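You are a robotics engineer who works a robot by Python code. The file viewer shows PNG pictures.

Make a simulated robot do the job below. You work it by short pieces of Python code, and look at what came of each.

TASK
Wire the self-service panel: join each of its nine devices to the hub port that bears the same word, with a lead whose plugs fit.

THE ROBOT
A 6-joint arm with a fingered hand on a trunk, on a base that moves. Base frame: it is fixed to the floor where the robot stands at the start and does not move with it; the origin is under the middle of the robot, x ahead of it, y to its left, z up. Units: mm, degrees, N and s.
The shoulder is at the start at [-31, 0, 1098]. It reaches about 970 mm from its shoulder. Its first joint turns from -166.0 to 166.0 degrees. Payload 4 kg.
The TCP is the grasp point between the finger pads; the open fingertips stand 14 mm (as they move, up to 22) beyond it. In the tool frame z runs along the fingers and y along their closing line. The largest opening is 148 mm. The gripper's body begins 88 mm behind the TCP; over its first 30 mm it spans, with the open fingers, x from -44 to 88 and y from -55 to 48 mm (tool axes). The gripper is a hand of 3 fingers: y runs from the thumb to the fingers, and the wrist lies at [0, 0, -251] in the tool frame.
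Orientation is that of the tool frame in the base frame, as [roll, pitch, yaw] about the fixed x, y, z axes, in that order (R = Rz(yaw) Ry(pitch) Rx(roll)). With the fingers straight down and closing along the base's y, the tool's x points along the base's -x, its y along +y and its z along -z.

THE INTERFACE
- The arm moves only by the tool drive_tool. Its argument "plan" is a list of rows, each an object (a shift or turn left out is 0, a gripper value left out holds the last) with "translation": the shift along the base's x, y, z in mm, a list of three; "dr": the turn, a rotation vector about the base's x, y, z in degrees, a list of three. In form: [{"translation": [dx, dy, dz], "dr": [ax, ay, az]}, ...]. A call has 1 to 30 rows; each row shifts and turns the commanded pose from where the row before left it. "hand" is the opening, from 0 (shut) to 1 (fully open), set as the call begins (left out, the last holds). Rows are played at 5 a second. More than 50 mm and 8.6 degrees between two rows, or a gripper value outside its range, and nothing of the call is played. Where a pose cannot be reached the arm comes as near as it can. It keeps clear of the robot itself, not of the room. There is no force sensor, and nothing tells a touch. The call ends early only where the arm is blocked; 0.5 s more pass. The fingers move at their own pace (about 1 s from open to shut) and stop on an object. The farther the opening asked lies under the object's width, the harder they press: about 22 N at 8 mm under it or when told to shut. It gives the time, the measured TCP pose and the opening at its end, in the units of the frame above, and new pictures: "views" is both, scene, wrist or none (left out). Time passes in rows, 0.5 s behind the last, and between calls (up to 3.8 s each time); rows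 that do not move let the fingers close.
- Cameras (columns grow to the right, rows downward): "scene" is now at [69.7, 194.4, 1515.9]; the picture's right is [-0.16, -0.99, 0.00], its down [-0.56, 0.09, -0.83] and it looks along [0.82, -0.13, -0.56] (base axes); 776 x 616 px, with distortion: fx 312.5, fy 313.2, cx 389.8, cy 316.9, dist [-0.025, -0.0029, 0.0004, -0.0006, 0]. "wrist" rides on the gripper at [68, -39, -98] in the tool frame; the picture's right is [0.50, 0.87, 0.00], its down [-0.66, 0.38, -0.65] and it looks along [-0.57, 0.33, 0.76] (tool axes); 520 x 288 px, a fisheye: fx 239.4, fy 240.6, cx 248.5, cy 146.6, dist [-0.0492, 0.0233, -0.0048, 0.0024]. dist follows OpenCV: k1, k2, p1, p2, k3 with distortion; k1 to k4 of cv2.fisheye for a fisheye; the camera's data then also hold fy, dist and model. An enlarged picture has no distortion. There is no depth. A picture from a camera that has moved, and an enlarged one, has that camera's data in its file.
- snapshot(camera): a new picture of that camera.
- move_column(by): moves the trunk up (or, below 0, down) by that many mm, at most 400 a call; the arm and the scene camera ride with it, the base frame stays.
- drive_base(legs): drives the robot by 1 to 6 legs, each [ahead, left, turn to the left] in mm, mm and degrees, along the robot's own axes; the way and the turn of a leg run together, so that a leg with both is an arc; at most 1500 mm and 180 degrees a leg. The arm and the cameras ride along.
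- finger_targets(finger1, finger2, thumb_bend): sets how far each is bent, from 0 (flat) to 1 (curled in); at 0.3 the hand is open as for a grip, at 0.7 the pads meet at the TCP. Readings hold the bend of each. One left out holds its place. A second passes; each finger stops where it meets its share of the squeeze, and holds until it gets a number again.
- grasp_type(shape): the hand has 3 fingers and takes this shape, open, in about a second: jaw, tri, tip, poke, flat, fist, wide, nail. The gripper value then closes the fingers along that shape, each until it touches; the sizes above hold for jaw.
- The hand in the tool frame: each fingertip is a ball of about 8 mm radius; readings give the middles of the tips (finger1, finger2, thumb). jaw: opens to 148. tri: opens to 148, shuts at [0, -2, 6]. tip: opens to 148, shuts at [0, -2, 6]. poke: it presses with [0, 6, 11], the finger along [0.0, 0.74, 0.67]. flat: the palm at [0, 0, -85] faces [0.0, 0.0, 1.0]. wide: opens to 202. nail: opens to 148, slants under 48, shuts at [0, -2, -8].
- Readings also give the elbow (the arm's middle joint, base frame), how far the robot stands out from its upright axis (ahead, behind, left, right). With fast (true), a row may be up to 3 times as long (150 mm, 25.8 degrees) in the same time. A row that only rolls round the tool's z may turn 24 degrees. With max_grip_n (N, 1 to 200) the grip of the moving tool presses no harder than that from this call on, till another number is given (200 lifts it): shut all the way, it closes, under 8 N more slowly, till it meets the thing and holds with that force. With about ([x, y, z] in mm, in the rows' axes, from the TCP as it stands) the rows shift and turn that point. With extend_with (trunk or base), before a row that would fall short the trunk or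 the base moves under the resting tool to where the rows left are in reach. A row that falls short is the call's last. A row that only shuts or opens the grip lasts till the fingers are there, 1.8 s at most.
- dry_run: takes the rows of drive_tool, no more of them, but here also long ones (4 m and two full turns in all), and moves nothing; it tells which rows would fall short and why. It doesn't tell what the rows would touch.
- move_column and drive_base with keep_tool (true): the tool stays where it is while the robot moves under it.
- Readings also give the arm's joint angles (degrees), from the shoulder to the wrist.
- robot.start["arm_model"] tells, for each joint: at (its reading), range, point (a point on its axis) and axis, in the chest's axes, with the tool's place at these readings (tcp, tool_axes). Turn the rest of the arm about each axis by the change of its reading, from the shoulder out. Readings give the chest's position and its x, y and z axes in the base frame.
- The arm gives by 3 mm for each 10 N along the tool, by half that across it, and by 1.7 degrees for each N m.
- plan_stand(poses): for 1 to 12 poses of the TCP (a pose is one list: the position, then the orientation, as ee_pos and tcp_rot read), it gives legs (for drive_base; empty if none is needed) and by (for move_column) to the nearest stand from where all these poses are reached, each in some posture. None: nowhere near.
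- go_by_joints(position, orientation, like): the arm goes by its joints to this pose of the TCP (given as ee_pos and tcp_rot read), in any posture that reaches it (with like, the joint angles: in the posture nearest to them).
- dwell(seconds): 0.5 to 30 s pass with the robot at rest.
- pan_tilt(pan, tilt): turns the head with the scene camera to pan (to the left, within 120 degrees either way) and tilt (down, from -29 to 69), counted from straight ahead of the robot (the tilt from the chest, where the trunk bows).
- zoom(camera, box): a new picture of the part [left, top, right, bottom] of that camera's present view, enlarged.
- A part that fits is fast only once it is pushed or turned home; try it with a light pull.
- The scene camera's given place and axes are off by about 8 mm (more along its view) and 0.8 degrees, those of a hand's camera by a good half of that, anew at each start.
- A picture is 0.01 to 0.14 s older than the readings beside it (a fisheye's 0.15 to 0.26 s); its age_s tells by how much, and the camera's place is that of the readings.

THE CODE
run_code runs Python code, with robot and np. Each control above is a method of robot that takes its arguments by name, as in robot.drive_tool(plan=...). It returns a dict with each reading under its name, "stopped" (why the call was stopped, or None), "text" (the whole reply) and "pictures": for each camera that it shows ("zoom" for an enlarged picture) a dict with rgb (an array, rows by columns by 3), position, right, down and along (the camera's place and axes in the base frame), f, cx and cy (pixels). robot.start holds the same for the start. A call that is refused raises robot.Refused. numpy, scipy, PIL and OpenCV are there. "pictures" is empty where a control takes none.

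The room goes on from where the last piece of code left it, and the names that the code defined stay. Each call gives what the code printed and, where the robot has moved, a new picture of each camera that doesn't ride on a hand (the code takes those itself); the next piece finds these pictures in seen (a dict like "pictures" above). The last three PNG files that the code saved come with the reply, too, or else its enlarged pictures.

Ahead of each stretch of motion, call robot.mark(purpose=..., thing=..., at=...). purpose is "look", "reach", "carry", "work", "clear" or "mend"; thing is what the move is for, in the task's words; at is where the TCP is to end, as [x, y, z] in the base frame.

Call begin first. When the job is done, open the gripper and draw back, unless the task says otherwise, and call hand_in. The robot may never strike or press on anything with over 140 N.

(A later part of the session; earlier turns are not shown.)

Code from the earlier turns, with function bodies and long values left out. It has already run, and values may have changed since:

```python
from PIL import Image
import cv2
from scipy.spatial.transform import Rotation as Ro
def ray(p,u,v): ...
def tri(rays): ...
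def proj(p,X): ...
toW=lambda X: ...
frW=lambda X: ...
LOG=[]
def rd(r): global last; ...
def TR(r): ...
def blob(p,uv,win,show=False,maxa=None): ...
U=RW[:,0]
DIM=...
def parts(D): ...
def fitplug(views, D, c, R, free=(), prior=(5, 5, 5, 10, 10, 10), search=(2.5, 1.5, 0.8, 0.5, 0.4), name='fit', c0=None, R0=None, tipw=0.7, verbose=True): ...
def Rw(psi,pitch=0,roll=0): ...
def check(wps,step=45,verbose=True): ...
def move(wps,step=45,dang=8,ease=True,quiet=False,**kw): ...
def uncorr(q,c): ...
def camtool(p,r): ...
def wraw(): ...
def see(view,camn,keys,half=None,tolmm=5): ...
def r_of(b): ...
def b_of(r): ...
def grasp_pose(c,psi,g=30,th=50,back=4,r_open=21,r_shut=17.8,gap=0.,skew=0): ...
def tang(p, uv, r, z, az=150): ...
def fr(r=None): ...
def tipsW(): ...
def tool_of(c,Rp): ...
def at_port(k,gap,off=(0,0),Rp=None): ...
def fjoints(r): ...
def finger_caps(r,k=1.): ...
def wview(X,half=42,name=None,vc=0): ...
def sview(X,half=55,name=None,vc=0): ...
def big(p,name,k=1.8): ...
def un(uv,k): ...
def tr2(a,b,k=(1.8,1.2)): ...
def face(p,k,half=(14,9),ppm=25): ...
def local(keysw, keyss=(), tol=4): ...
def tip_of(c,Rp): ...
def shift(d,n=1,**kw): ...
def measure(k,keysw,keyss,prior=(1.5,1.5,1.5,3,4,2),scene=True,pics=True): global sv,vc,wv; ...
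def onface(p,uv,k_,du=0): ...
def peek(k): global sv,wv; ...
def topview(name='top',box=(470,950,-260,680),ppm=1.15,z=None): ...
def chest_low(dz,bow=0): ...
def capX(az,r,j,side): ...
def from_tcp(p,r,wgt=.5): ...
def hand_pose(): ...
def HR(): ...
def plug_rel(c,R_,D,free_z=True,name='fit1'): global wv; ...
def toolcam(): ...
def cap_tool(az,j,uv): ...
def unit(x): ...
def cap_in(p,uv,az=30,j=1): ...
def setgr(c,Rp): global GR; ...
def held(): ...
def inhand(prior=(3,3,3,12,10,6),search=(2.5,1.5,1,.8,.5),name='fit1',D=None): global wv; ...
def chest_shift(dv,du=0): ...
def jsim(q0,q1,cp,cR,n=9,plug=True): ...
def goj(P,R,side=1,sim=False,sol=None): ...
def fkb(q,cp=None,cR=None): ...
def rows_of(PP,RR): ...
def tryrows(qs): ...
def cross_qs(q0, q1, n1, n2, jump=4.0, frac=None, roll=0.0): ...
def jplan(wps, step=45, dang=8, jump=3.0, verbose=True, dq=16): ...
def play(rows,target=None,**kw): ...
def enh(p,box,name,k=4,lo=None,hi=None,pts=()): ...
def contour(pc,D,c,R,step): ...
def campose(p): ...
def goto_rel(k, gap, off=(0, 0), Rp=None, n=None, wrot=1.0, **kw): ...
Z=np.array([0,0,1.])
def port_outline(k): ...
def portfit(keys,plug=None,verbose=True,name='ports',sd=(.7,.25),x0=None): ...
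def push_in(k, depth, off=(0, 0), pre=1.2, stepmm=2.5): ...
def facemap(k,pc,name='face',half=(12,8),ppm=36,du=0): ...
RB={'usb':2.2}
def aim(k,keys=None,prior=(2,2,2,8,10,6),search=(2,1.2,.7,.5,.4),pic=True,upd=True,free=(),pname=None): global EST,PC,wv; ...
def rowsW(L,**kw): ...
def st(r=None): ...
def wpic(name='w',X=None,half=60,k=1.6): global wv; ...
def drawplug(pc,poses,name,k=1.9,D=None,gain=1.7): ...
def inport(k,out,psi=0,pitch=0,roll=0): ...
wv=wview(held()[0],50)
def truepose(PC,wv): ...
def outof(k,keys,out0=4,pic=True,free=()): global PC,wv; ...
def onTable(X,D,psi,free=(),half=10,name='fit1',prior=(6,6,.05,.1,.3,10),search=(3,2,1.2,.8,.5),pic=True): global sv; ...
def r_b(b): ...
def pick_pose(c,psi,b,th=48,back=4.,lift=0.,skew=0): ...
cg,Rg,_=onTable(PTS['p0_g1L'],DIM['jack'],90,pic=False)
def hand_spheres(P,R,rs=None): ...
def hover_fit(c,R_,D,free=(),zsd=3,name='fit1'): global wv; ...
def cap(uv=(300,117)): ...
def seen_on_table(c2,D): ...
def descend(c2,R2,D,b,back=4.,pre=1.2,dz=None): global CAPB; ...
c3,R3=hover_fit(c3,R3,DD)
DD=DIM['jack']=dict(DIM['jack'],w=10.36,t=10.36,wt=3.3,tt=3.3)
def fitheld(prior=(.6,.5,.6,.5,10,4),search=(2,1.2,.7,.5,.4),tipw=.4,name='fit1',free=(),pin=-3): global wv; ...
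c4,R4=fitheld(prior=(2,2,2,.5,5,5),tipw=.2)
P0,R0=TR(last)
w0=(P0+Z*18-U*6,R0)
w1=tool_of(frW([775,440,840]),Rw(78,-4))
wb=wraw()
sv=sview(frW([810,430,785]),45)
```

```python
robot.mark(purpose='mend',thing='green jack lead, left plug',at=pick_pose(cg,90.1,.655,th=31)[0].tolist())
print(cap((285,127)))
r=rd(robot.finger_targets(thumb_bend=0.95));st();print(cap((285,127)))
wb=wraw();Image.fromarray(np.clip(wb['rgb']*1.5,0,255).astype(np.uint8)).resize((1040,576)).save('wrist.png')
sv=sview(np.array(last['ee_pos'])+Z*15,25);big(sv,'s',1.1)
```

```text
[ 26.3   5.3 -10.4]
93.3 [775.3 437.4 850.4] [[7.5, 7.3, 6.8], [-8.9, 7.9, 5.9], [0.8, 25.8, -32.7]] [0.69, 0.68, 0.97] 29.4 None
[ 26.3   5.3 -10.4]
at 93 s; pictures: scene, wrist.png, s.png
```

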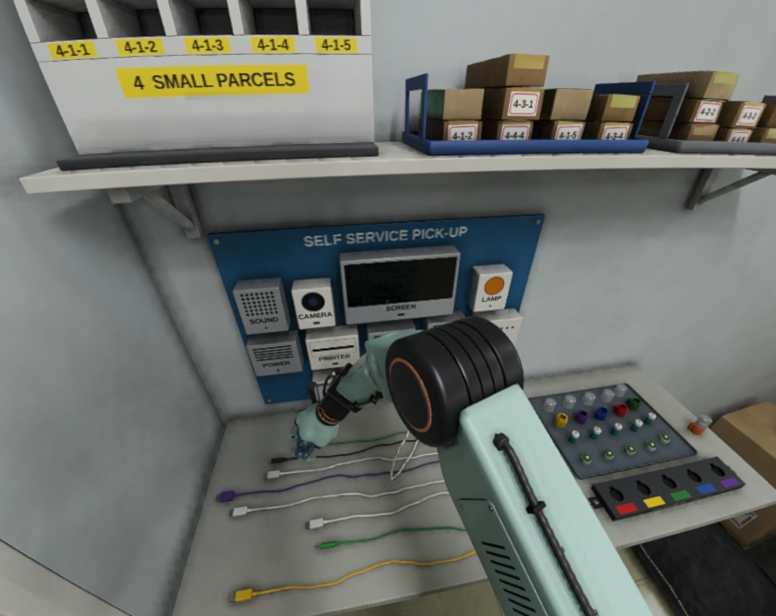

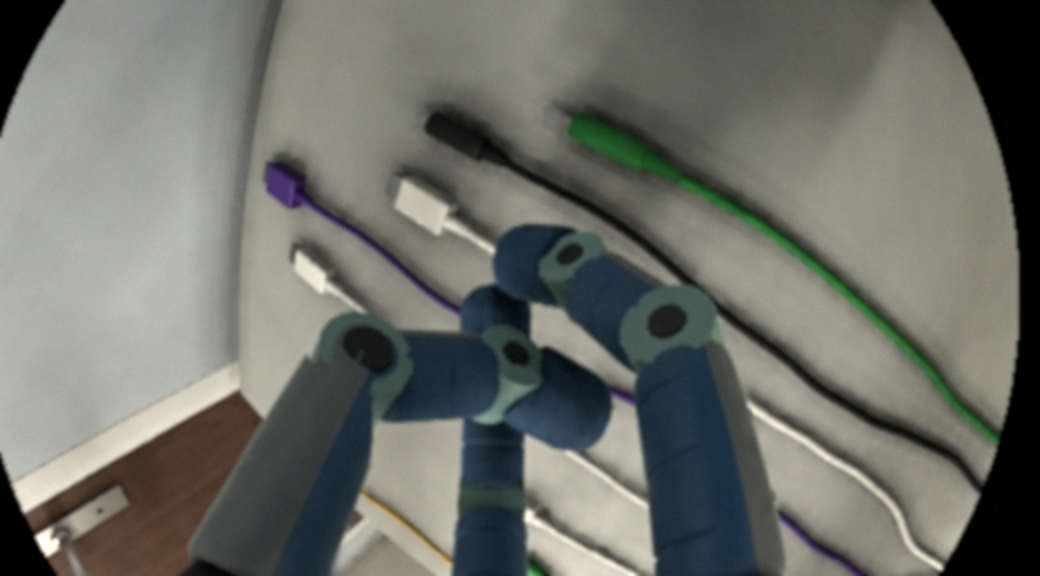

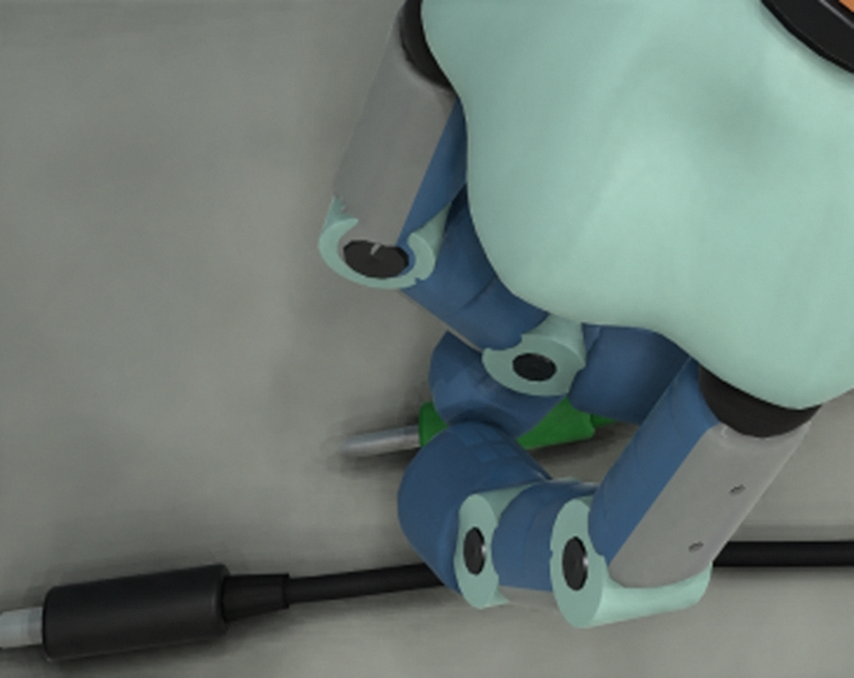

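```python
r=rd(robot.finger_targets(finger1=0.66,finger2=0.66));RS=(16,16,-25)
wv=wview(cg,45);c2,R2,_=fitplug([(wv,finger_caps(HR()))],DD,cg,Rg,prior=(5,5,.3,.5,.5,5),name=None,tipw=.3)
hov=pick_pose(c2,90.1,.66,th=32,lift=10,back=5)
check([hov]);r=move([hov],step=35)
c2,R2=hover_fit(c2,R2,DD);st()
```

```text
fit c [814.92, 443.09, 783.92] rpy [0.0, -0.0, 91.7] {} n [77] sd [0.05, 0.16, 0.29, 0.5, 0.5, 0.29]
rows 3 ikerr 0.0 clear {'hub': 6.3, 'low': 21.3, 'wall': 31.0, 'table': 9.4} qend [ -18.   56.   67. -139.  -45. -100.] max dq [ 1.  6. 10.  7.  6.  2.] min|q5| 32
t 95.4 at [815.2 440.8 809.5] err [ 0.2 -0.9  1.7] [-0.4, -0.0, -0.13] q [ -18.   56.   67. -140.  -45. -100.] bend [0.66, 0.66, 0.96]
fit c [814.92, 441.76, 783.34] rpy [0.0, -0.0, 93.9] {} n [38] sd [1.57, 0.96, 2.72, 0.5, 0.5, 0.81]
tips in plug [[-4.9, -13.0, 16.5], [-3.4, 13.7, 17.0]] seen - expected [0.0, -1.3, -0.6]
95.4 [815.2 440.8 809.5] [[13.2, 7.8, 6.5], [-13.6, 7.8, 5.9], [-0.3, 25.0, -29.5]] [0.66, 0.66, 0.96] 26.7 None
at 95 s; pictures: scene, fit1.png
```

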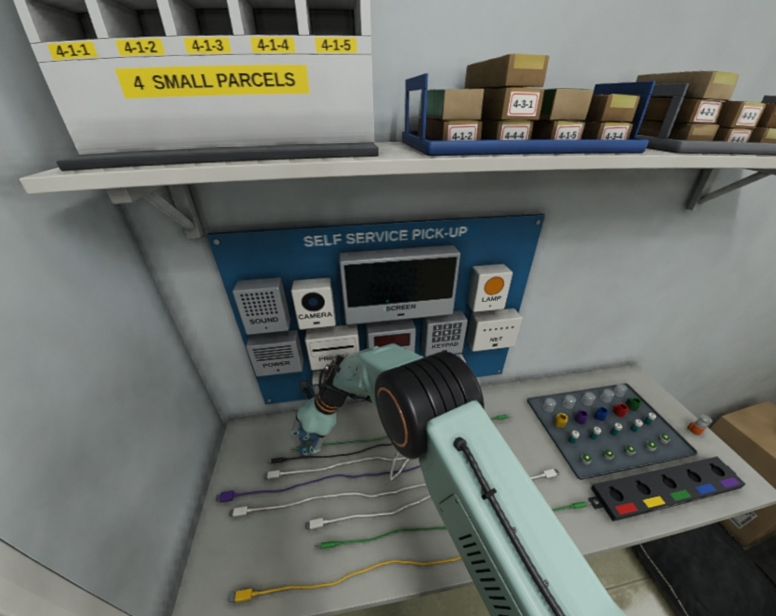

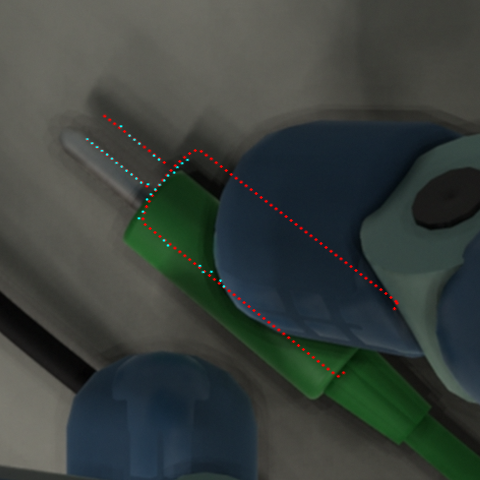

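```python
def coarse(pc,D,c,R,FS=None,rng=6.,zfix=False):
    s=pc['f']/np.dot(c-pc['position'],pc['along']);K=contour(pc,D,c,R,max(2,s*.6));PP=parts(D)
    X=np.array([PP[int(k[0])][int(k[1])]*(1-k[3])+PP[int(k[0])][int(k[2])]*k[3] for k in K])@R.T+c
    im=cv2.GaussianBlur(pc['rgb'].astype(np.float32),(0,0),1.2);gx=cv2.Sobel(im,-1,1,0)/8;gy=cv2.Sobel(im,-1,0,1)/8;best=(-1,None)
    mask=np.ones(im.shape[:2],np.uint8)
    if FS is not None:
        for S in FS:
            uv=proj(pc,S[:3])[0];dd=np.dot(S[:3]-pc['position'],pc['along'])
            if dd>20 and np.linalg.norm(S[:3]-pc['position'])<np.linalg.norm(c-pc['position'])+3 and np.abs(uv).max()<5000: cv2.circle(mask,(int(uv[0]),int(uv[1])),int(S[3]*1.08*pc['f']/dd),0,-1)
    gx*=mask[...,None];gy*=mask[...,None];H,W=mask.shape;wt=np.where(K[:,0]==0,1,.5)
    for a in np.arange(-rng*s,rng*s+1,max(1,s/5)):
        for b in np.arange(-rng*s,rng*s+1,max(1,s/5)):
            x=np.clip((K[:,6]+a).round().astype(int),0,W-1);y=np.clip((K[:,7]+b).round().astype(int),0,H-1)
            g=np.linalg.norm(gx[y,x]*K[:,4:5]+gy[y,x]*K[:,5:6],axis=1);sc=(np.minimum(g,9)*wt).sum()*(1-.15*(a*a+b*b)/(rng*s)**2)
            if sc>best[0]: best=(sc,(a,b))
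    uv=proj(pc,c)[0]+best[1];o,d=ray(pc,*uv)
    return o+d*((c[2]-o[2])/d[2] if zfix else np.linalg.norm(c-o)/np.linalg.norm(d))
def hover_fit(c,R_,D,free=(),zsd=3,name='fit1'):
    global wv
    wv=wview(c+R_[:,0]*4,45);FS=finger_caps(HR(),.95);c1=coarse(wv,D,c,R_,FS)
    c2,R2,D2=fitplug([(wv,FS)],D,c1,R_,prior=(5,5,zsd,.5,.5,4),name=name,search=(1.5,1,.8,.5),free=free,tipw=.4)
    P,R=hand_pose();T=(np.array(last['fingertips'])@R.T+P-c2)@R2;print('tips in plug',np.round(T[:2],1).tolist(),'seen - expected',toW(c2-c).round(1).tolist())
    return c2,R2
def finger_caps(r,k=1.):
    P,R=TR(r);S=[]
    for az,tp in zip((30,150,-90),r['fingertips']):
        e=np.array([np.cos(np.radians(az)),np.sin(np.radians(az)),0]);rr=np.array(tp)@e
        if tp[2]<-22: J=[None,e*-7.5+[0,0,-15],e*26+[0,0,-33],e*36+[0,0,-88]]
        else: J=[e*a+[0,0,b] for a,b in fjoints(rr)]
        J[0]=np.array(tp)+e*1.0+[0,0,.7]
        for a,b,ra,rb in [(J[0],J[1],10.3,11.5),(J[1],J[2],11.5,12),(J[2],J[3],12,12)]:
            for s in np.linspace(0,1,7): S.append([*(R@(a+(b-a)*s)+P),(ra+(rb-ra)*s)*k])
    return np.array(S)
print(cap_tool(-90,1,(258,177))[0],cap_tool(-90,0,(183,174))[0])
c2,R2=hover_fit(frW([815,442,784]),Rw(91),DD)
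sv=sview(frW([812,440,792]),22);big(sv,'s',1.1);drawplug(sv,[(frW([816,440.7,784]),Rw(90))],'s',k=1.1)
```

```text
[  8.6   2.4 -30.4] [  9.2 -29.  -39.5]
fit c [811.53, 441.92, 784.44] rpy [0.0, -0.0, 91.4] {} n [75] sd [0.65, 0.4, 1.11, 0.49, 0.5, 0.46]
tips in plug [[-4.6, -16.6, 15.4], [-4.2, 10.2, 15.9]] seen - expected [-3.5, -0.1, 0.4]
at 95 s; pictures: fit1.png, s.png
```

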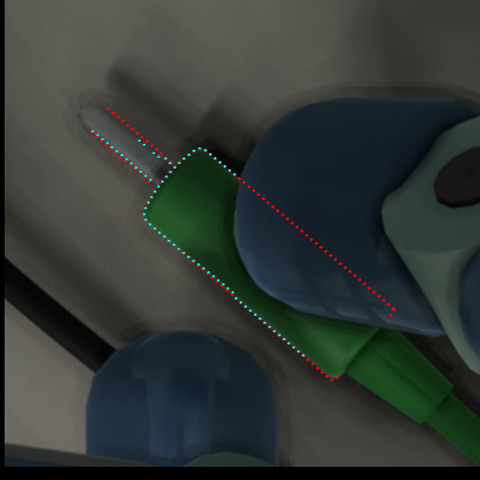

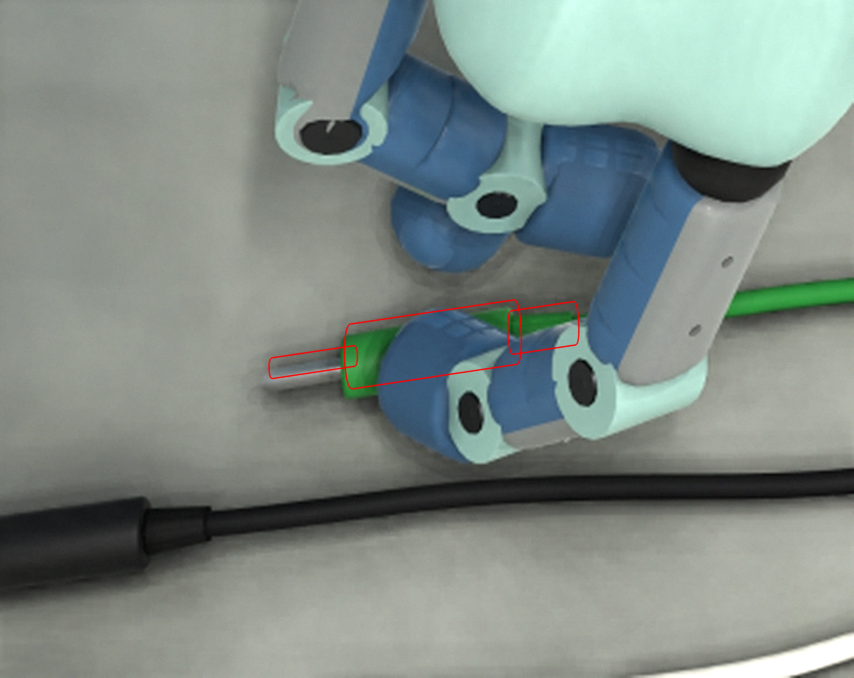

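```python
P,R=hand_pose()
caps=[cap_tool(-90,1,(258,177))[1],cap_tool(-90,0,(183,174))[1]]
sv=sview(frW([812,440,792]),22);errs=[]
for X,guess in zip(caps,[(497/1.1,204/1.1),(330/1.1,135/1.1)]):
    b=blob(sv,guess,38);uv=proj(sv,P+R@X)[0];s=sv['f']/np.dot(P-sv['position'],sv['along']);errs.append((b[0]-uv)/s);print(X,b[0],uv,((b[0]-uv)/s).round(2))
e=np.mean(errs,0);svc=dict(sv);svc['position']=sv['position']-sv['right']*e[0]-sv['down']*e[1]
FS=finger_caps(HR(),.95)
cs=coarse(svc,DD,c2,R2,FS)
cs,Rs,_=fitplug([(svc,FS)],DD,cs,R2,prior=(5,5,5,.5,.5,.5),name='fit2',tipw=.3,search=(1,.7,.5))
X,_=tri([ray(svc,*proj(svc,cs+Rs[:,0]*12)[0]),ray(wv,*proj(wv,c2+R2[:,0]*12)[0])]) [:2];X=X-R2[:,0]*12
print('stereo',toW(X),'wrist-only',toW(c2),'ratio',np.linalg.norm(X-wv['position'])/np.linalg.norm(c2-wv['position']),'tips',np.round((np.array(last['fingertips'])@R.T+P-X)@R2,1)[:2].tolist())
```

```text
[ -8.6   2.4 -30.4] [451.1 186.2] [444.5 182.8] [1.2 0.6]
[ -9.2 -29.  -39.5] [301.5 123.4] [296.1 121.5] [1.  0.3]
fit c [814.33, 442.11, 785.1] rpy [-0.0, -0.0, 91.4] {} n [68] sd [2.71, 0.46, 3.8, 0.48, 0.5, 0.46]
stereo [813.  441.5 787. ] wrist-only [811.5 441.9 784.4] ratio 0.9791941158382471 tips [[-4.1, -15.1, 12.8], [-3.8, 11.7, 13.3]]
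at 95 s; pictures: fit2.png
```

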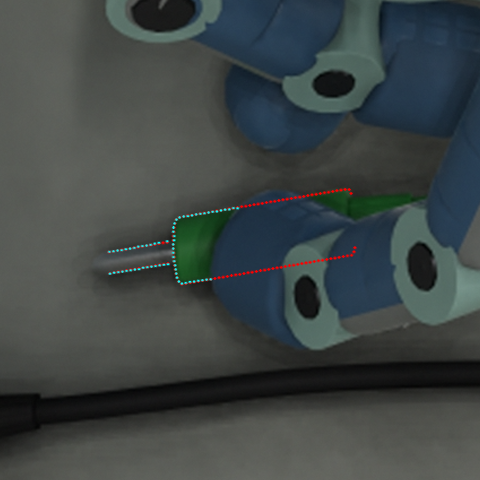

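```python
DD=DIM['jack']=dict(DIM['jack'],w=10.14,t=10.14,Lt=12.95);RB['jack']=0.
c2,R2=hover_fit(X,R2,DD,name=None)
CAPB=cap()
rowsW([[-1.7,0,-4.5],[0,0,-5.5],[0,0,-2.5]]);print('cap shift',(cap()-CAPB).round(2));st()
c2,R2=hover_fit(c2,R2,DD,name=None)
r=rd(robot.finger_targets(finger1=0.695,finger2=0.695));st();print('cap',cap((290,122)).round(2))
c2,R2=hover_fit(c2,R2,DD);big(wv,'w',1.5)
```

```text
fit c [812.97, 441.35, 786.86] rpy [0.0, -0.0, 91.4] {} n [71] sd [0.63, 0.39, 1.08, 0.49, 0.5, 0.46]
tips in plug [[-4.0, -15.2, 13.0], [-3.6, 11.6, 13.5]] seen - expected [-0.1, -0.2, -0.2]
t 96.5 None [0.67, 0.66, 0.96]
cap shift [-0.4 -0.2  0.4]
96.5 [813.6 440.9 797.1] [[12.4, 7.5, 5.9], [-13.2, 7.0, 4.6], [-0.3, 25.0, -29.5]] [0.67, 0.66, 0.96] 26.8 None
fit c [814.46, 441.56, 786.42] rpy [-0.0, -0.0, 91.8] {} n [77] sd [0.54, 0.34, 0.84, 0.49, 0.5, 0.6]
tips in plug [[-3.9, -11.5, 1.7], [-3.4, 14.1, 3.2]] seen - expected [1.5, 0.2, -0.4]
97.6 [814.3 442.9 798.1] [[10.1, 6.7, 5.5], [-8.3, 7.2, 6.2], [0.2, 24.6, -30.8]] [0.67, 0.68, 0.98] 28.1 None
cap [28.1  6.4 -7.9]
fit c [815.19, 442.77, 785.47] rpy [-0.0, -0.1, 96.5] {} n [70] sd [0.79, 0.5, 1.26, 0.5, 0.5, 0.65]
tips in plug [[-3.9, -7.8, 3.9], [-1.9, 10.4, 3.1]] seen - expected [0.7, 1.2, -1.0]
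at 98 s; pictures: scene, fit1.png, w.png
```

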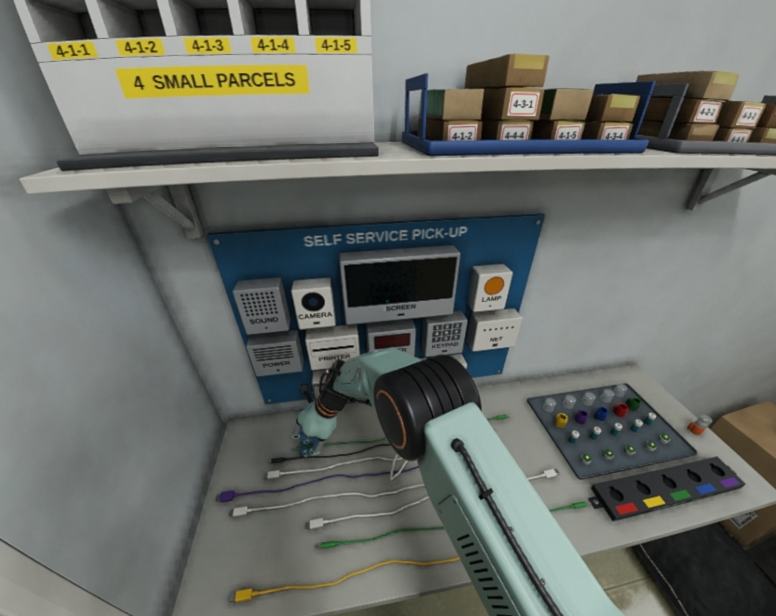

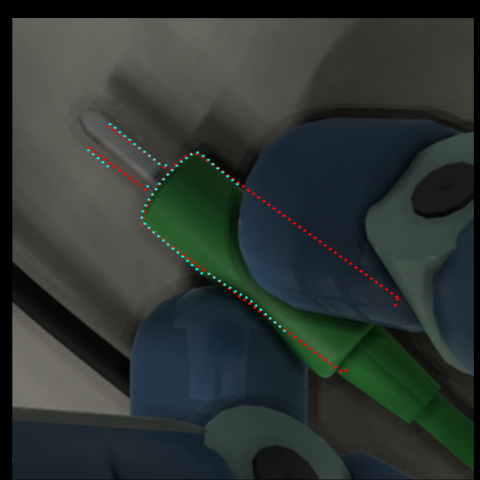

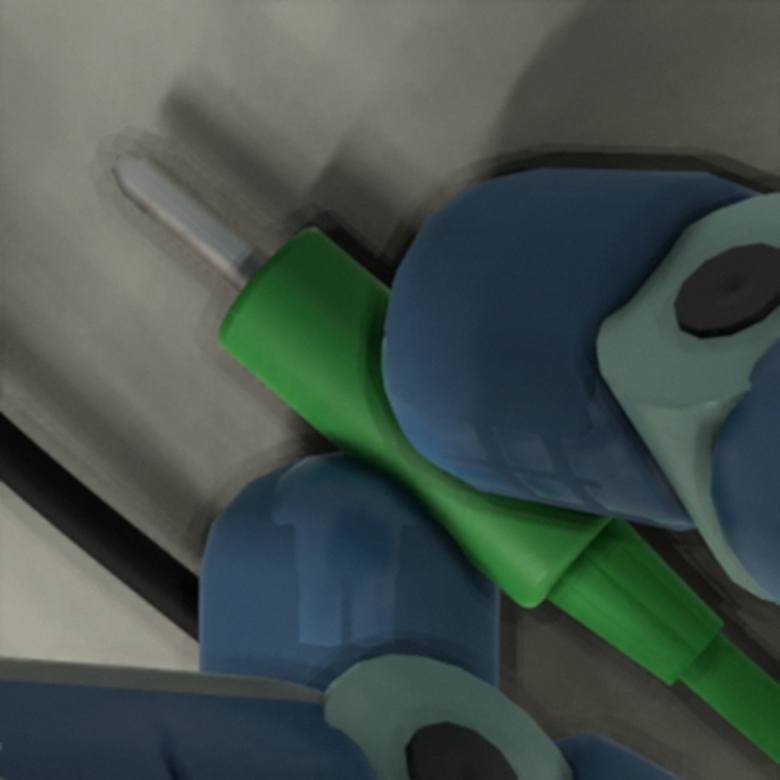

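```python
def snapw(name,X=None):
    global wv
    P,R=hand_pose();wv=wview(P+R@np.array([0,3,10]),45);big(wv,name,1.3);print(name,'cap',cap((290,122)).round(2),last['fingertips'][:2],last['bend'],toW(P).round(1))
rowsW([[0,0,-2.5]]*2);snapw('w0')
rowsW([[0,0,3]]*4);snapw('w1')
```

```text
t 98.7 None [0.69, 0.69, 0.96]
w0 cap [31.2  8.1 -8.6] [[10.0, 0.6, 6.0], [-10.0, 1.0, 5.9]] [0.69, 0.69, 0.96] [813.7 440.2 794.8]
t 100.2 None [0.67, 0.66, 0.96]
w1 cap [27.2  5.8 -7.5] [[11.1, 4.5, 6.7], [-12.8, 6.1, 6.5]] [0.67, 0.66, 0.96] [812.7 441.3 802.3]
at 100 s; pictures: scene, w0.png, w1.png
```

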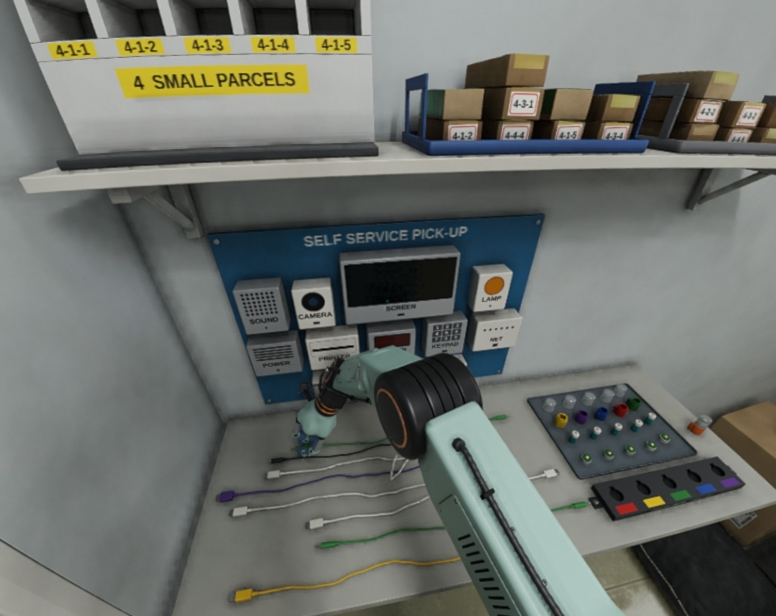

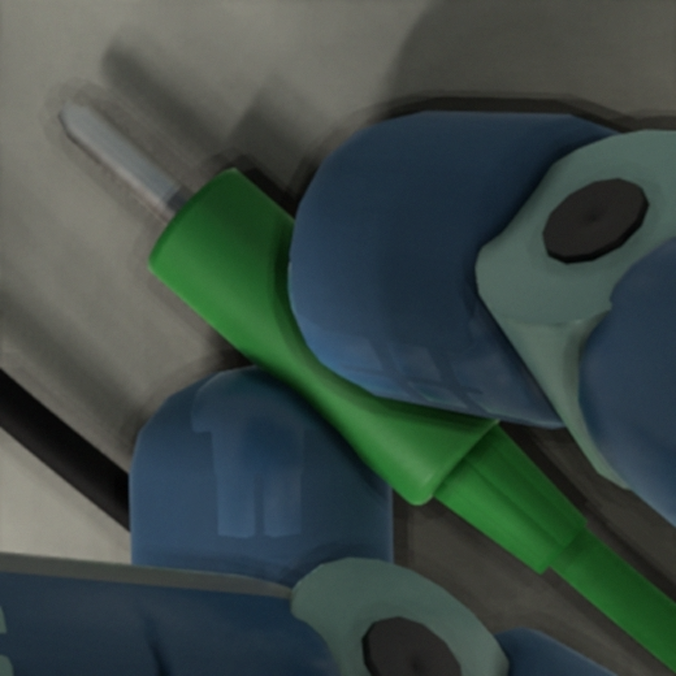

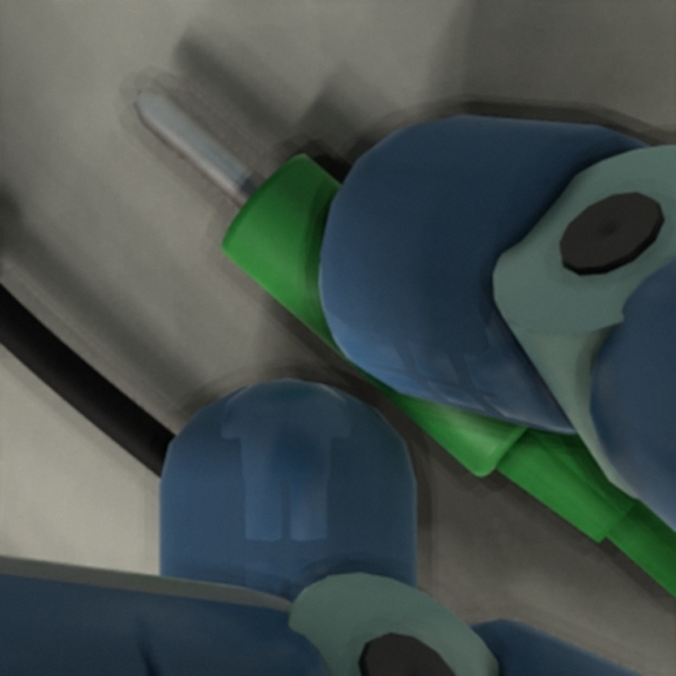

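```python
c2,R2=hover_fit(c2,Rw(91.5),DD,name=None);print('hrel',(hand_pose()[0]-c2)[2].round(2))
CAPB=cap((290,122))
rowsW([[0,0,-3],[0,0,-2]]);print('cap shift',(cap((290,122))-CAPB).round(2));snapw('w0')
c2,R2=hover_fit(c2,Rw(91.5),DD,name=None);print('hrel',(hand_pose()[0]-c2)[2].round(2))
r=rd(robot.finger_targets(finger1=0.73,finger2=0.73));snapw('w1')
c2,R2=hover_fit(c2,Rw(91.5),DD,name=None);print('hrel',(hand_pose()[0]-c2)[2].round(2))
```

```text
fit c [814.17, 442.45, 786.12] rpy [0.0, -0.0, 91.7] {} n [54] sd [0.77, 0.49, 1.23, 0.49, 0.5, 0.91]
tips in plug [[-1.7, -9.5, 8.1], [-2.5, 14.4, 7.5]] seen - expected [-1.0, -0.3, 0.7]
hrel 16.21
t 101.2 None [0.69, 0.69, 0.99]
cap shift [-1.1 -0.6 -0.2]
w0 cap [26.1  5.2 -7.7] [[8.2, 4.0, 5.8], [-8.4, 4.8, 6.3]] [0.69, 0.69, 0.99] [814.3 440.9 799.2]
fit c [814.57, 442.39, 785.67] rpy [-0.0, -0.0, 90.7] {} n [58] sd [0.77, 0.49, 1.22, 0.49, 0.5, 1.27]
tips in plug [[-1.9, -7.9, 6.5], [-2.1, 8.7, 5.7]] seen - expected [0.4, -0.1, -0.4]
hrel 13.56
w1 cap [26.   5.1 -7.2] [[9.1, 3.0, 4.9], [-8.2, 2.9, 5.5]] [0.7, 0.7, 0.99] [813.2 441.5 798.4]
fit c [813.76, 443.42, 786.53] rpy [-0.0, 0.0, 90.3] {} n [57] sd [0.79, 0.51, 1.23, 0.49, 0.5, 1.36]
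tips in plug [[-2.0, -8.5, 6.1], [-1.5, 8.8, 5.7]] seen - expected [-0.8, 1.0, 0.9]
hrel 11.84
at 102 s; pictures: scene, w0.png, w1.png
```

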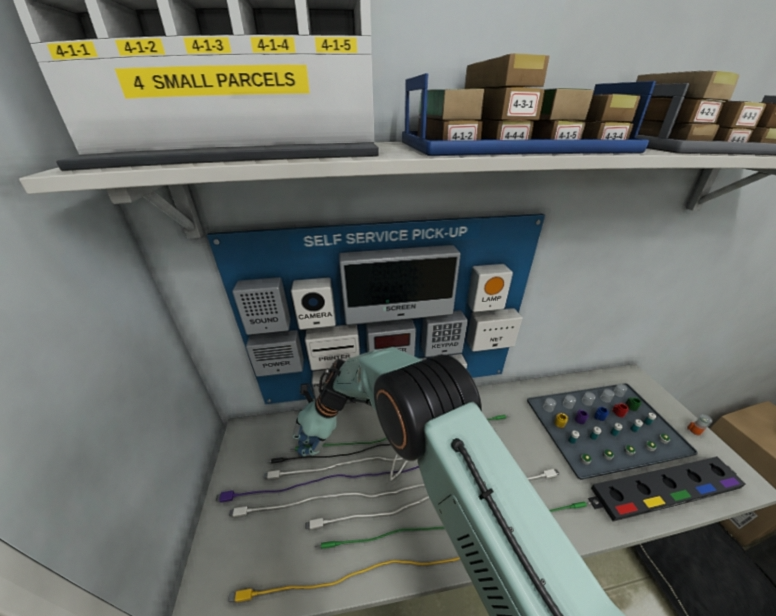

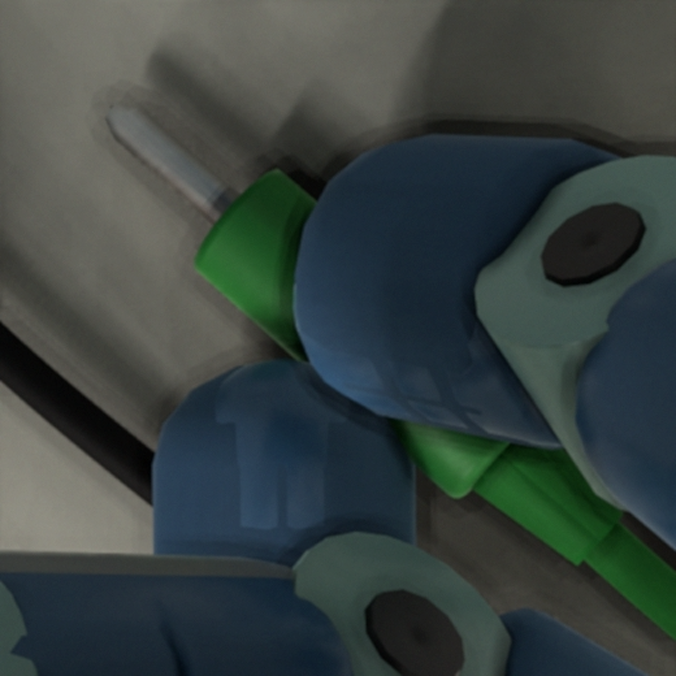

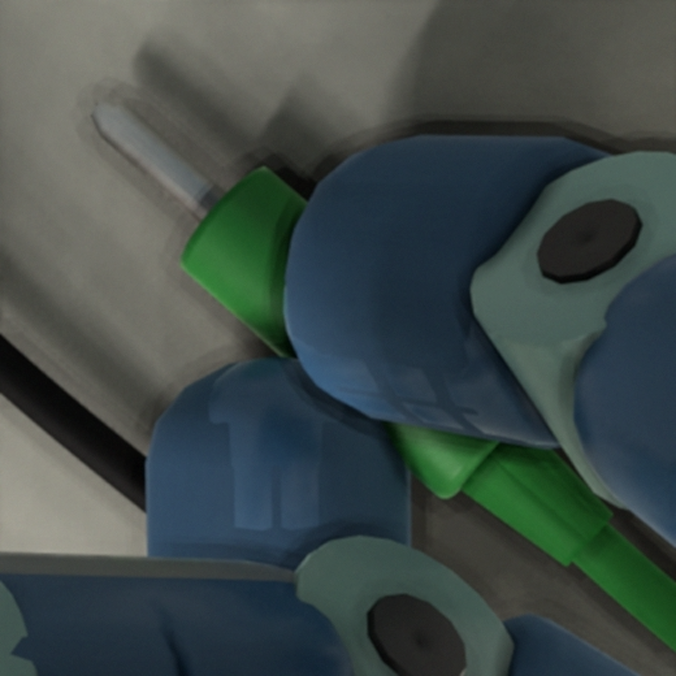

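```python
r=rd(robot.finger_targets(finger1=0.662,finger2=0.662));CAPB=cap((296,120));st()
rowsW([[0,-1,-2.2]]);print('cap shift',(cap((296,120))-CAPB).round(2));st()
c2,R2=hover_fit(c2,Rw(91),DD,name=None);print('hrel',(hand_pose()[0]-c2)[2].round(2))
r=rd(robot.finger_targets(finger1=0.71,finger2=0.71));snapw('w0')
c2,R2=hover_fit(c2,Rw(91),DD,name=None);print('hrel',(hand_pose()[0]-c2)[2].round(2))
```

```text
103.2 [813.9 440.5 798.4] [[14.4, 7.2, 5.4], [-14.0, 8.0, 5.5], [0.4, 26.1, -30.2]] [0.66, 0.66, 0.96] 27.7 None
t 103.9 None [0.66, 0.66, 0.97]
cap shift [-1.4 -0.8  0.3]
103.9 [814.2 439.8 798.1] [[13.1, 7.8, 6.1], [-13.2, 6.4, 5.7], [0.2, 25.7, -29.6]] [0.66, 0.66, 0.97] 27.3 None
fit c [815.05, 442.0, 786.54] rpy [-0.0, 0.0, 89.9] {} n [82] sd [0.46, 0.32, 0.75, 0.49, 0.5, 0.51]
tips in plug [[-5.8, -11.8, 1.3], [-4.9, 14.5, 2.4]] seen - expected [1.3, -1.4, 0.0]
hrel 10.61
w0 cap [ 30.1   7.5 -12.4] [[5.8, 2.8, 6.3], [-12.1, 5.0, 7.6]] [0.7, 0.67, 0.99] [814.6 440.  797.5]
fit c [813.47, 445.21, 786.0] rpy [-0.0, 0.0, 89.0] {} n [62] sd [0.61, 0.43, 0.97, 0.49, 0.5, 0.68]
tips in plug [[-4.1, -7.0, 4.7], [-5.6, 10.9, 2.5]] seen - expected [-1.6, 3.2, -0.5]
hrel 11.54
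at 105 s; pictures: scene, w0.png
```

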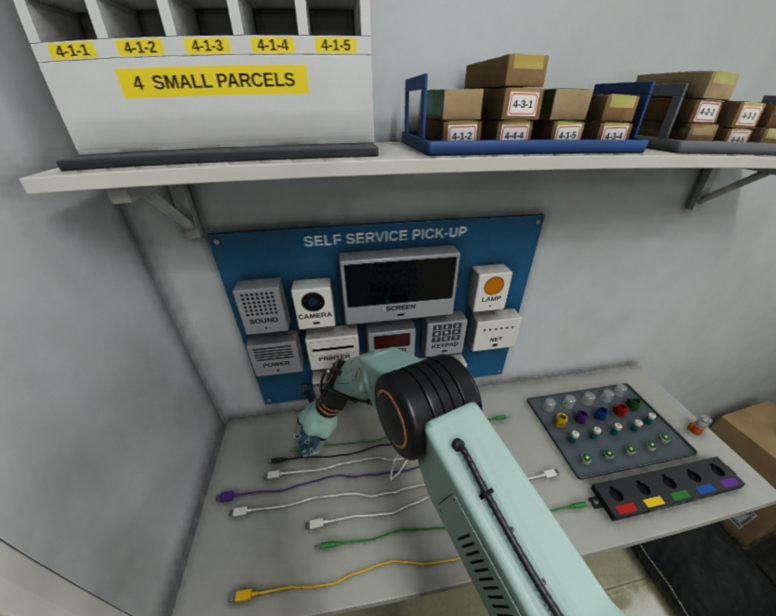

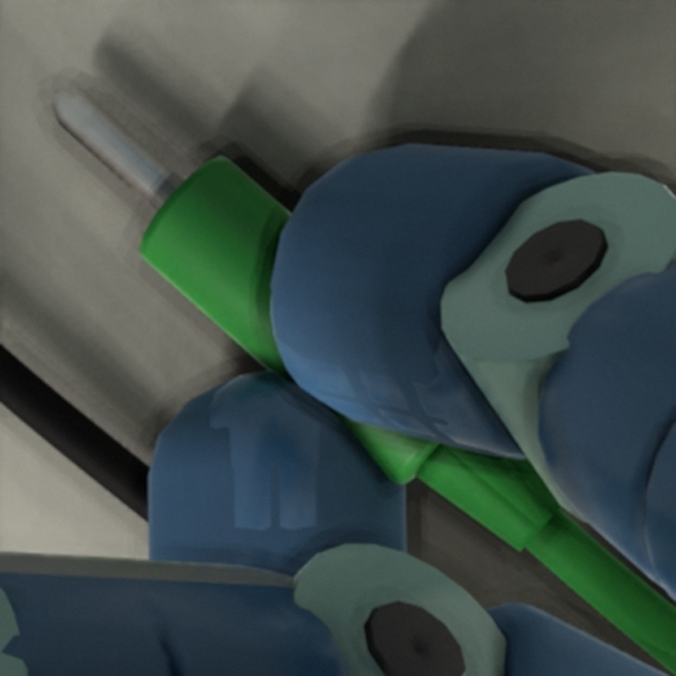

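```python
r=rd(robot.finger_targets(finger1=0.655,finger2=0.655));st()
c2,R2=hover_fit(c2,Rw(90),DD,name=None);P,R=hand_pose();print('hrel',(P-c2)[2].round(2),'mid',((P+R@np.array([0,7,6])-c2)@R2).round(1));snapw('w0')
```

```text
106.1 [813.9 441.1 800.4] [[14.6, 6.5, 6.6], [-12.7, 5.0, 8.3], [-0.2, 25.1, -32.8]] [0.65, 0.66, 0.96] 32.4 None
fit c [814.36, 445.12, 787.35] rpy [-0.0, -0.0, 90.3] {} n [90] sd [0.43, 0.32, 0.72, 0.49, 0.5, 0.49]
tips in plug [[-6.8, -14.3, 3.4], [-4.4, 13.0, 2.8]] seen - expected [0.9, -0.1, 1.4]
hrel 12.46 mid [-7.4  0.3  3.7]
w0 cap [29.5  7.2 -3.8] [[14.6, 6.5, 6.6], [-12.7, 5.0, 8.3]] [0.65, 0.66, 0.96] [814.1 440.5 799.8]
at 106 s; pictures: scene, w0.png
```

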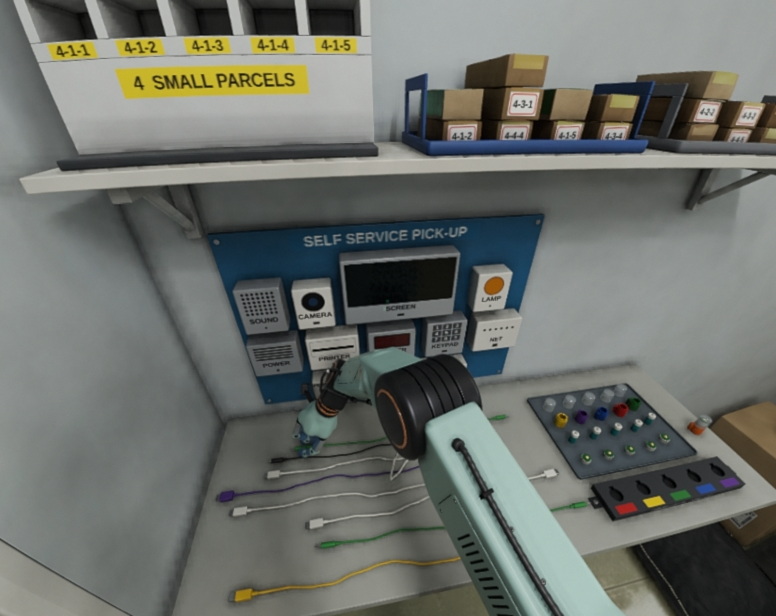

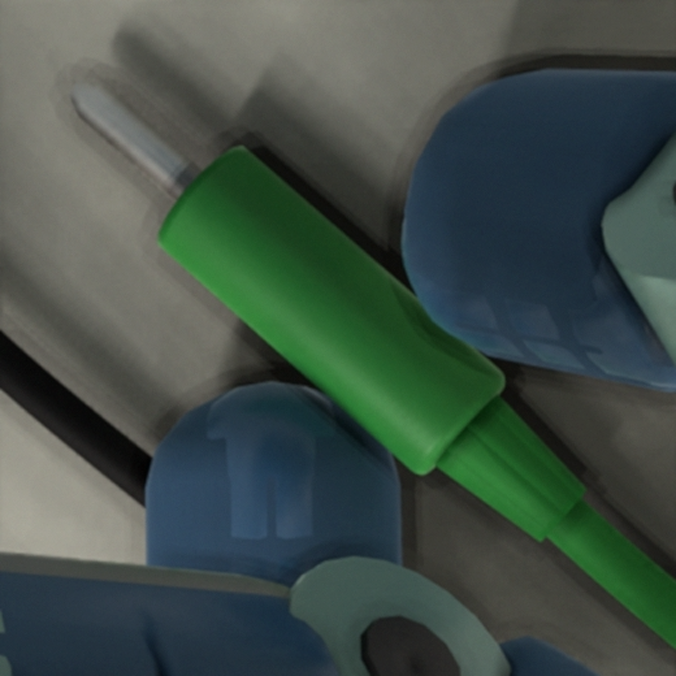

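```python
rowsW([[0,1.2,1.3]]);st()
r=rd(robot.finger_targets(finger1=0.68,finger2=0.68));snapw('w0')
c2,R2=hover_fit(c2,Rw(90),DD,name=None);P,R=hand_pose();print('hrel',(P-c2)[2].round(2));g0=R.T@(c2-P)
rowsW([[0,0,.6]]*4+[[0,0,1.2]]*3);snapw('w1')
P,R=hand_pose();c2,R2=hover_fit(P+R@g0,Rw(90),DD,name=None);print('hrel',(P-c2)[2].round(2))
```

```text
t 106.8 None [0.66, 0.66, 0.95]
106.8 [814.6 441.5 799. ] [[14.1, 6.9, 6.5], [-12.8, 5.2, 6.8], [0.1, 25.5, -30.4]] [0.66, 0.66, 0.95] 27.0 None
w0 cap [27.9  6.2 -7.6] [[11.3, 5.7, 5.8], [-10.6, 4.9, 6.5]] [0.67, 0.68, 0.98] [813.9 441.3 797.5]
fit c [814.44, 445.23, 785.77] rpy [-0.0, -0.1, 96.1] {} n [81] sd [0.62, 0.43, 1.0, 0.49, 0.5, 0.55]
tips in plug [[-6.9, -10.0, 3.8], [-3.5, 11.7, 3.7]] seen - expected [0.1, 0.1, -1.6]
hrel 11.73
t 110.0 None [0.69, 0.68, 0.98]
w1 cap [27.   5.7 -8.4] [[9.3, 5.2, 5.9], [-10.0, 4.7, 5.8]] [0.69, 0.68, 0.98] [813.1 442.  803.8]
fit c [813.55, 442.21, 787.76] rpy [-0.0, 0.0, 91.1] {} n [49] sd [0.91, 0.56, 1.45, 0.49, 0.5, 1.06]
tips in plug [[-1.7, -8.8, 8.2], [-0.9, 10.5, 8.6]] seen - expected [-0.1, -3.8, -4.3]
hrel 16.0
at 110 s; pictures: scene, w0.png, w1.png
```

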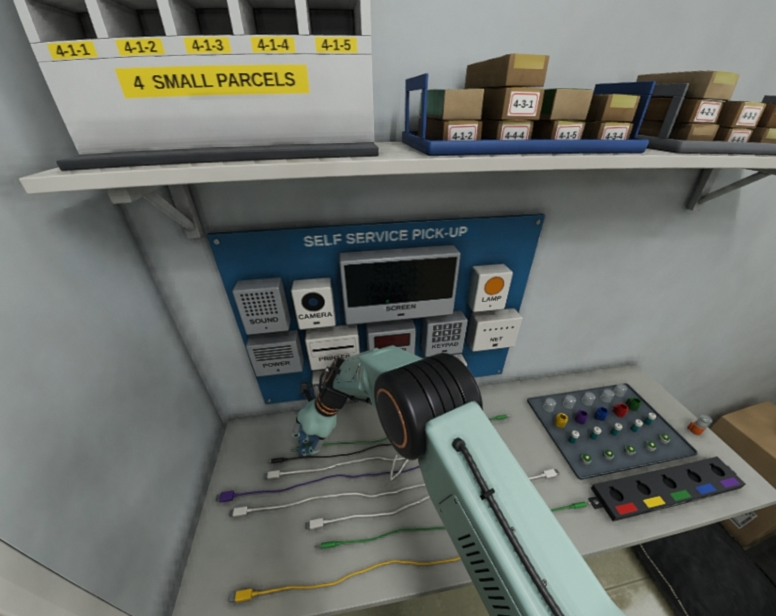

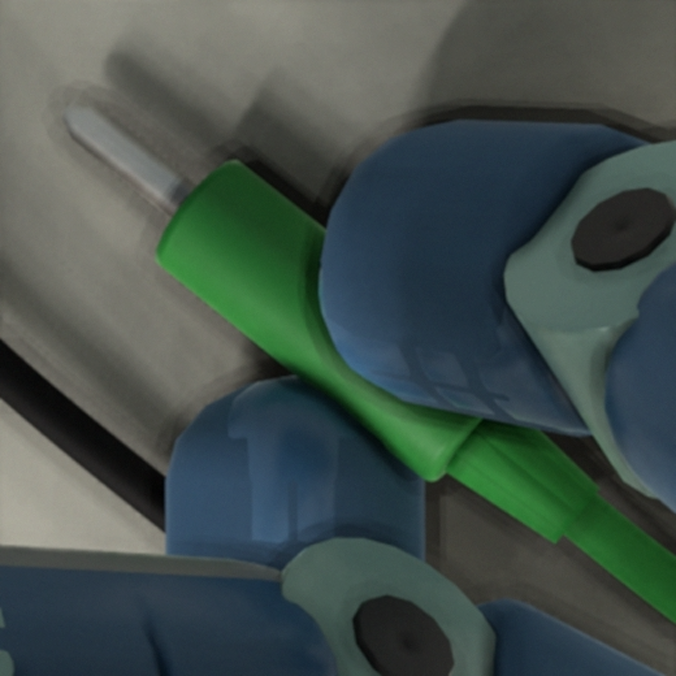

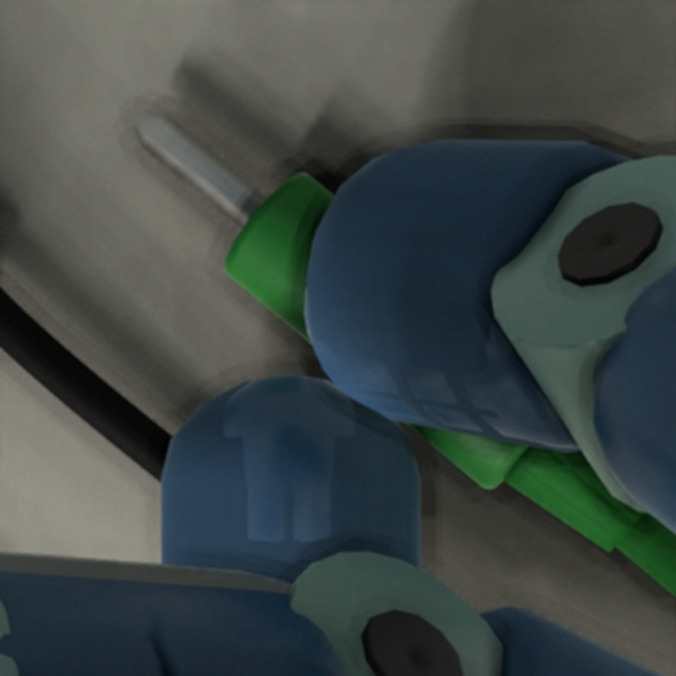

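```python
prev=None
for i,l in enumerate(LOG):
    if 'shape' in l:
        key=(l['shape'],tuple(np.round(np.array(l['bend'])/.04)))
        if key!=prev and i<45: print(i,l['time_s'],l['shape'],l['opening'],l['bend'],l['fingertips'])
        prev=key
print(robot.start.keys());print(robot.start['text'][:1500])
```

```text
0 1.3 fingers 35.3 [0.51, 0.59, 0.68] [[35.8, 21.1, 10.1], [-23.5, 12.6, 9.4], [-0.1, -13.8, 7.1]]
1 3.7 fingers 26.5 [0.56, 0.68, 0.68] [[29.3, 16.5, 5.3], [-10.2, 5.6, 6.0], [0.6, -12.0, 5.9]]
3 8.8 fingers 10.4 [0.79, 0.62, 0.62] [[-4.7, -2.6, -8.8], [-19.4, 11.5, 6.3], [0.8, -22.9, 6.0]]
6 12.7 fingers 9.8 [0.82, 0.63, 0.61] [[-9.0, -5.8, -12.1], [-19.8, 11.5, 5.0], [0.1, -21.8, 5.2]]
7 14.0 fingers 9.5 [0.82, 0.64, 0.67] [[-9.0, -5.8, -12.1], [-16.1, 8.5, 7.5], [0.0, -16.9, 8.0]]
10 16.9 fingers 10.4 [0.82, 0.63, 0.63] [[-9.0, -5.8, -12.1], [-17.7, 10.0, 5.9], [0.8, -21.5, 5.5]]
14 20.7 fingers 6.0 [0.82, 0.67, 0.65] [[-9.0, -5.8, -12.1], [-13.9, 3.0, 6.9], [-0.1, -15.2, 5.9]]
17 23.9 fingers 6.3 [0.82, 0.64, 0.64] [[-9.0, -5.8, -12.1], [-17.0, 6.4, 6.9], [-0.2, -16.3, 3.8]]
22 28.9 fingers 8.8 [0.82, 0.69, 0.62] [[-9.0, -5.8, -12.1], [-7.6, 5.7, 5.0], [-0.1, -20.0, 5.3]]
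23 29.9 fingers 8.2 [0.82, 0.71, 0.66] [[-9.0, -5.8, -12.1], [-6.9, 3.9, 3.9], [-0.4, -17.0, 6.5]]
25 34.3 fingers 7.8 [0.82, 0.71, 0.67] [[-9.0, -5.8, -12.1], [-6.9, 3.3, 4.4], [-0.1, -16.4, 6.6]]
32 44.2 fingers 6.5 [0.82, 0.71, 0.7] [[-9.0, -5.8, -12.1], [-7.7, 2.6, 3.5], [0.0, -10.4, 7.0]]
34 46.2 nail 138.6 [0.31, 0.32, 0.32] [[68.2, 39.1, 7.1], [-68.8, 38.9, 7.2], [0.0, -82.6, 5.9]]
35 47.7 nail 64.7 [0.6, 0.6, 0.49] [[28.4, 16.5, -5.6], [-27.9, 16.2, -6.4], [-0.2, -46.6, 5.8]]
36 49.3 nail 28.7 [0.67, 0.67, 0.56] [[19.1, 10.7, -7.7], [-18.9, 10.8, -8.1], [-0.4, -22.0, -7.5]]
38 53.6 fingers 7.7 [0.67, 0.67, 0.83] [[13.7, 8.2, 1.8], [-15.4, 7.6, 1.9], [0.5, 13.9, -14.9]]
39 54.9 fingers 14.8 [0.63, 0.63, 0.83] [[17.7, 10.4, 6.6], [-18.2, 9.5, 4.7], [0.3, 14.0, -18.3]]
42 57.4 fingers 14.0 [0.63, 0.63, 0.86] [[17.4, 9.6, 5.1], [-18.2, 9.5, 4.7], [0.2, 13.9, -16.4]]
43 58.3 fingers 14.1 [0.65, 0.65, 0.84] [[13.2, 5.7, 7.9], [-13.4, 6.4, 7.6], [-0.3, 14.1, -15.6]]
dict_keys(['stopped', 'text', 'time_s', 'ee_pos', 'tcp_rot', 'opening', 'shape', 'bend', 'fingertips', 'joint angles', 'elbow', 'trunk travel left (down, up)', 'robot x, y, heading', 'stands out', 'chest position', 'chest axes', 'head pan, tilt', 'pictures', 'arm_model'])
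time_s: 0.0
ee_pos: [380.2, -183.3, 1192.3]
tcp_rot: [-180.0, 0.1, 179.9]
opening: 147.9
shape: jaw
bend: [0.3, 0.3, 0.3]
fingertips: [[71.2, 41.6, 6.5], [-70.6, 41.5, 6.1], [-0.2, -81.8, 6.3]]
joint angles: [27.4, 2.1, 0.0, 89.1, 4.1, 81.0, -117.8]
elbow: [72.6, -21.9, 1459.2]
trunk travel left (down, up): [-250.0, 67.0]
robot x, y, heading: [-2.3, -3.8, 0.0]
stands out: [463.0, 293.0, 348.0, 274.0]
chest position: [-61.7, -0.3, 1102.6]
chest axes: [[0.988, 0.0, -0.1542], [0.0, 1.0, 0.0], [0.1542, 0.0, 0.988]]
head pan, tilt: [-9.2, 34.2]
at 110 s; pictures: none, as the robot has not moved
```

```python
r=rd(robot.drive_tool(plan=[{'translation':[0,0,10]},{'translation':[0,0,6]}]+[{'translation':[0,0,0]}]*3,hand=0.24));st();print(r['shape'])
wb=wraw();Image.fromarray(np.clip(wb['rgb']*1.5,0,255).astype(np.uint8)).resize((1040,576)).save('wrist.png')
sv=sview(np.array(last['ee_pos'])+Z*5,25);big(sv,'s',1.1)
```

```text
111.2 [813.6 441.6 819.1] [[21.6, 12.8, -8.2], [-22.2, 12.6, -7.6], [0.2, -25.8, -7.8]] [0.65, 0.65, 0.54] 35.9 None
nail
at 111 s; pictures: scene, wrist.png, s.png
```

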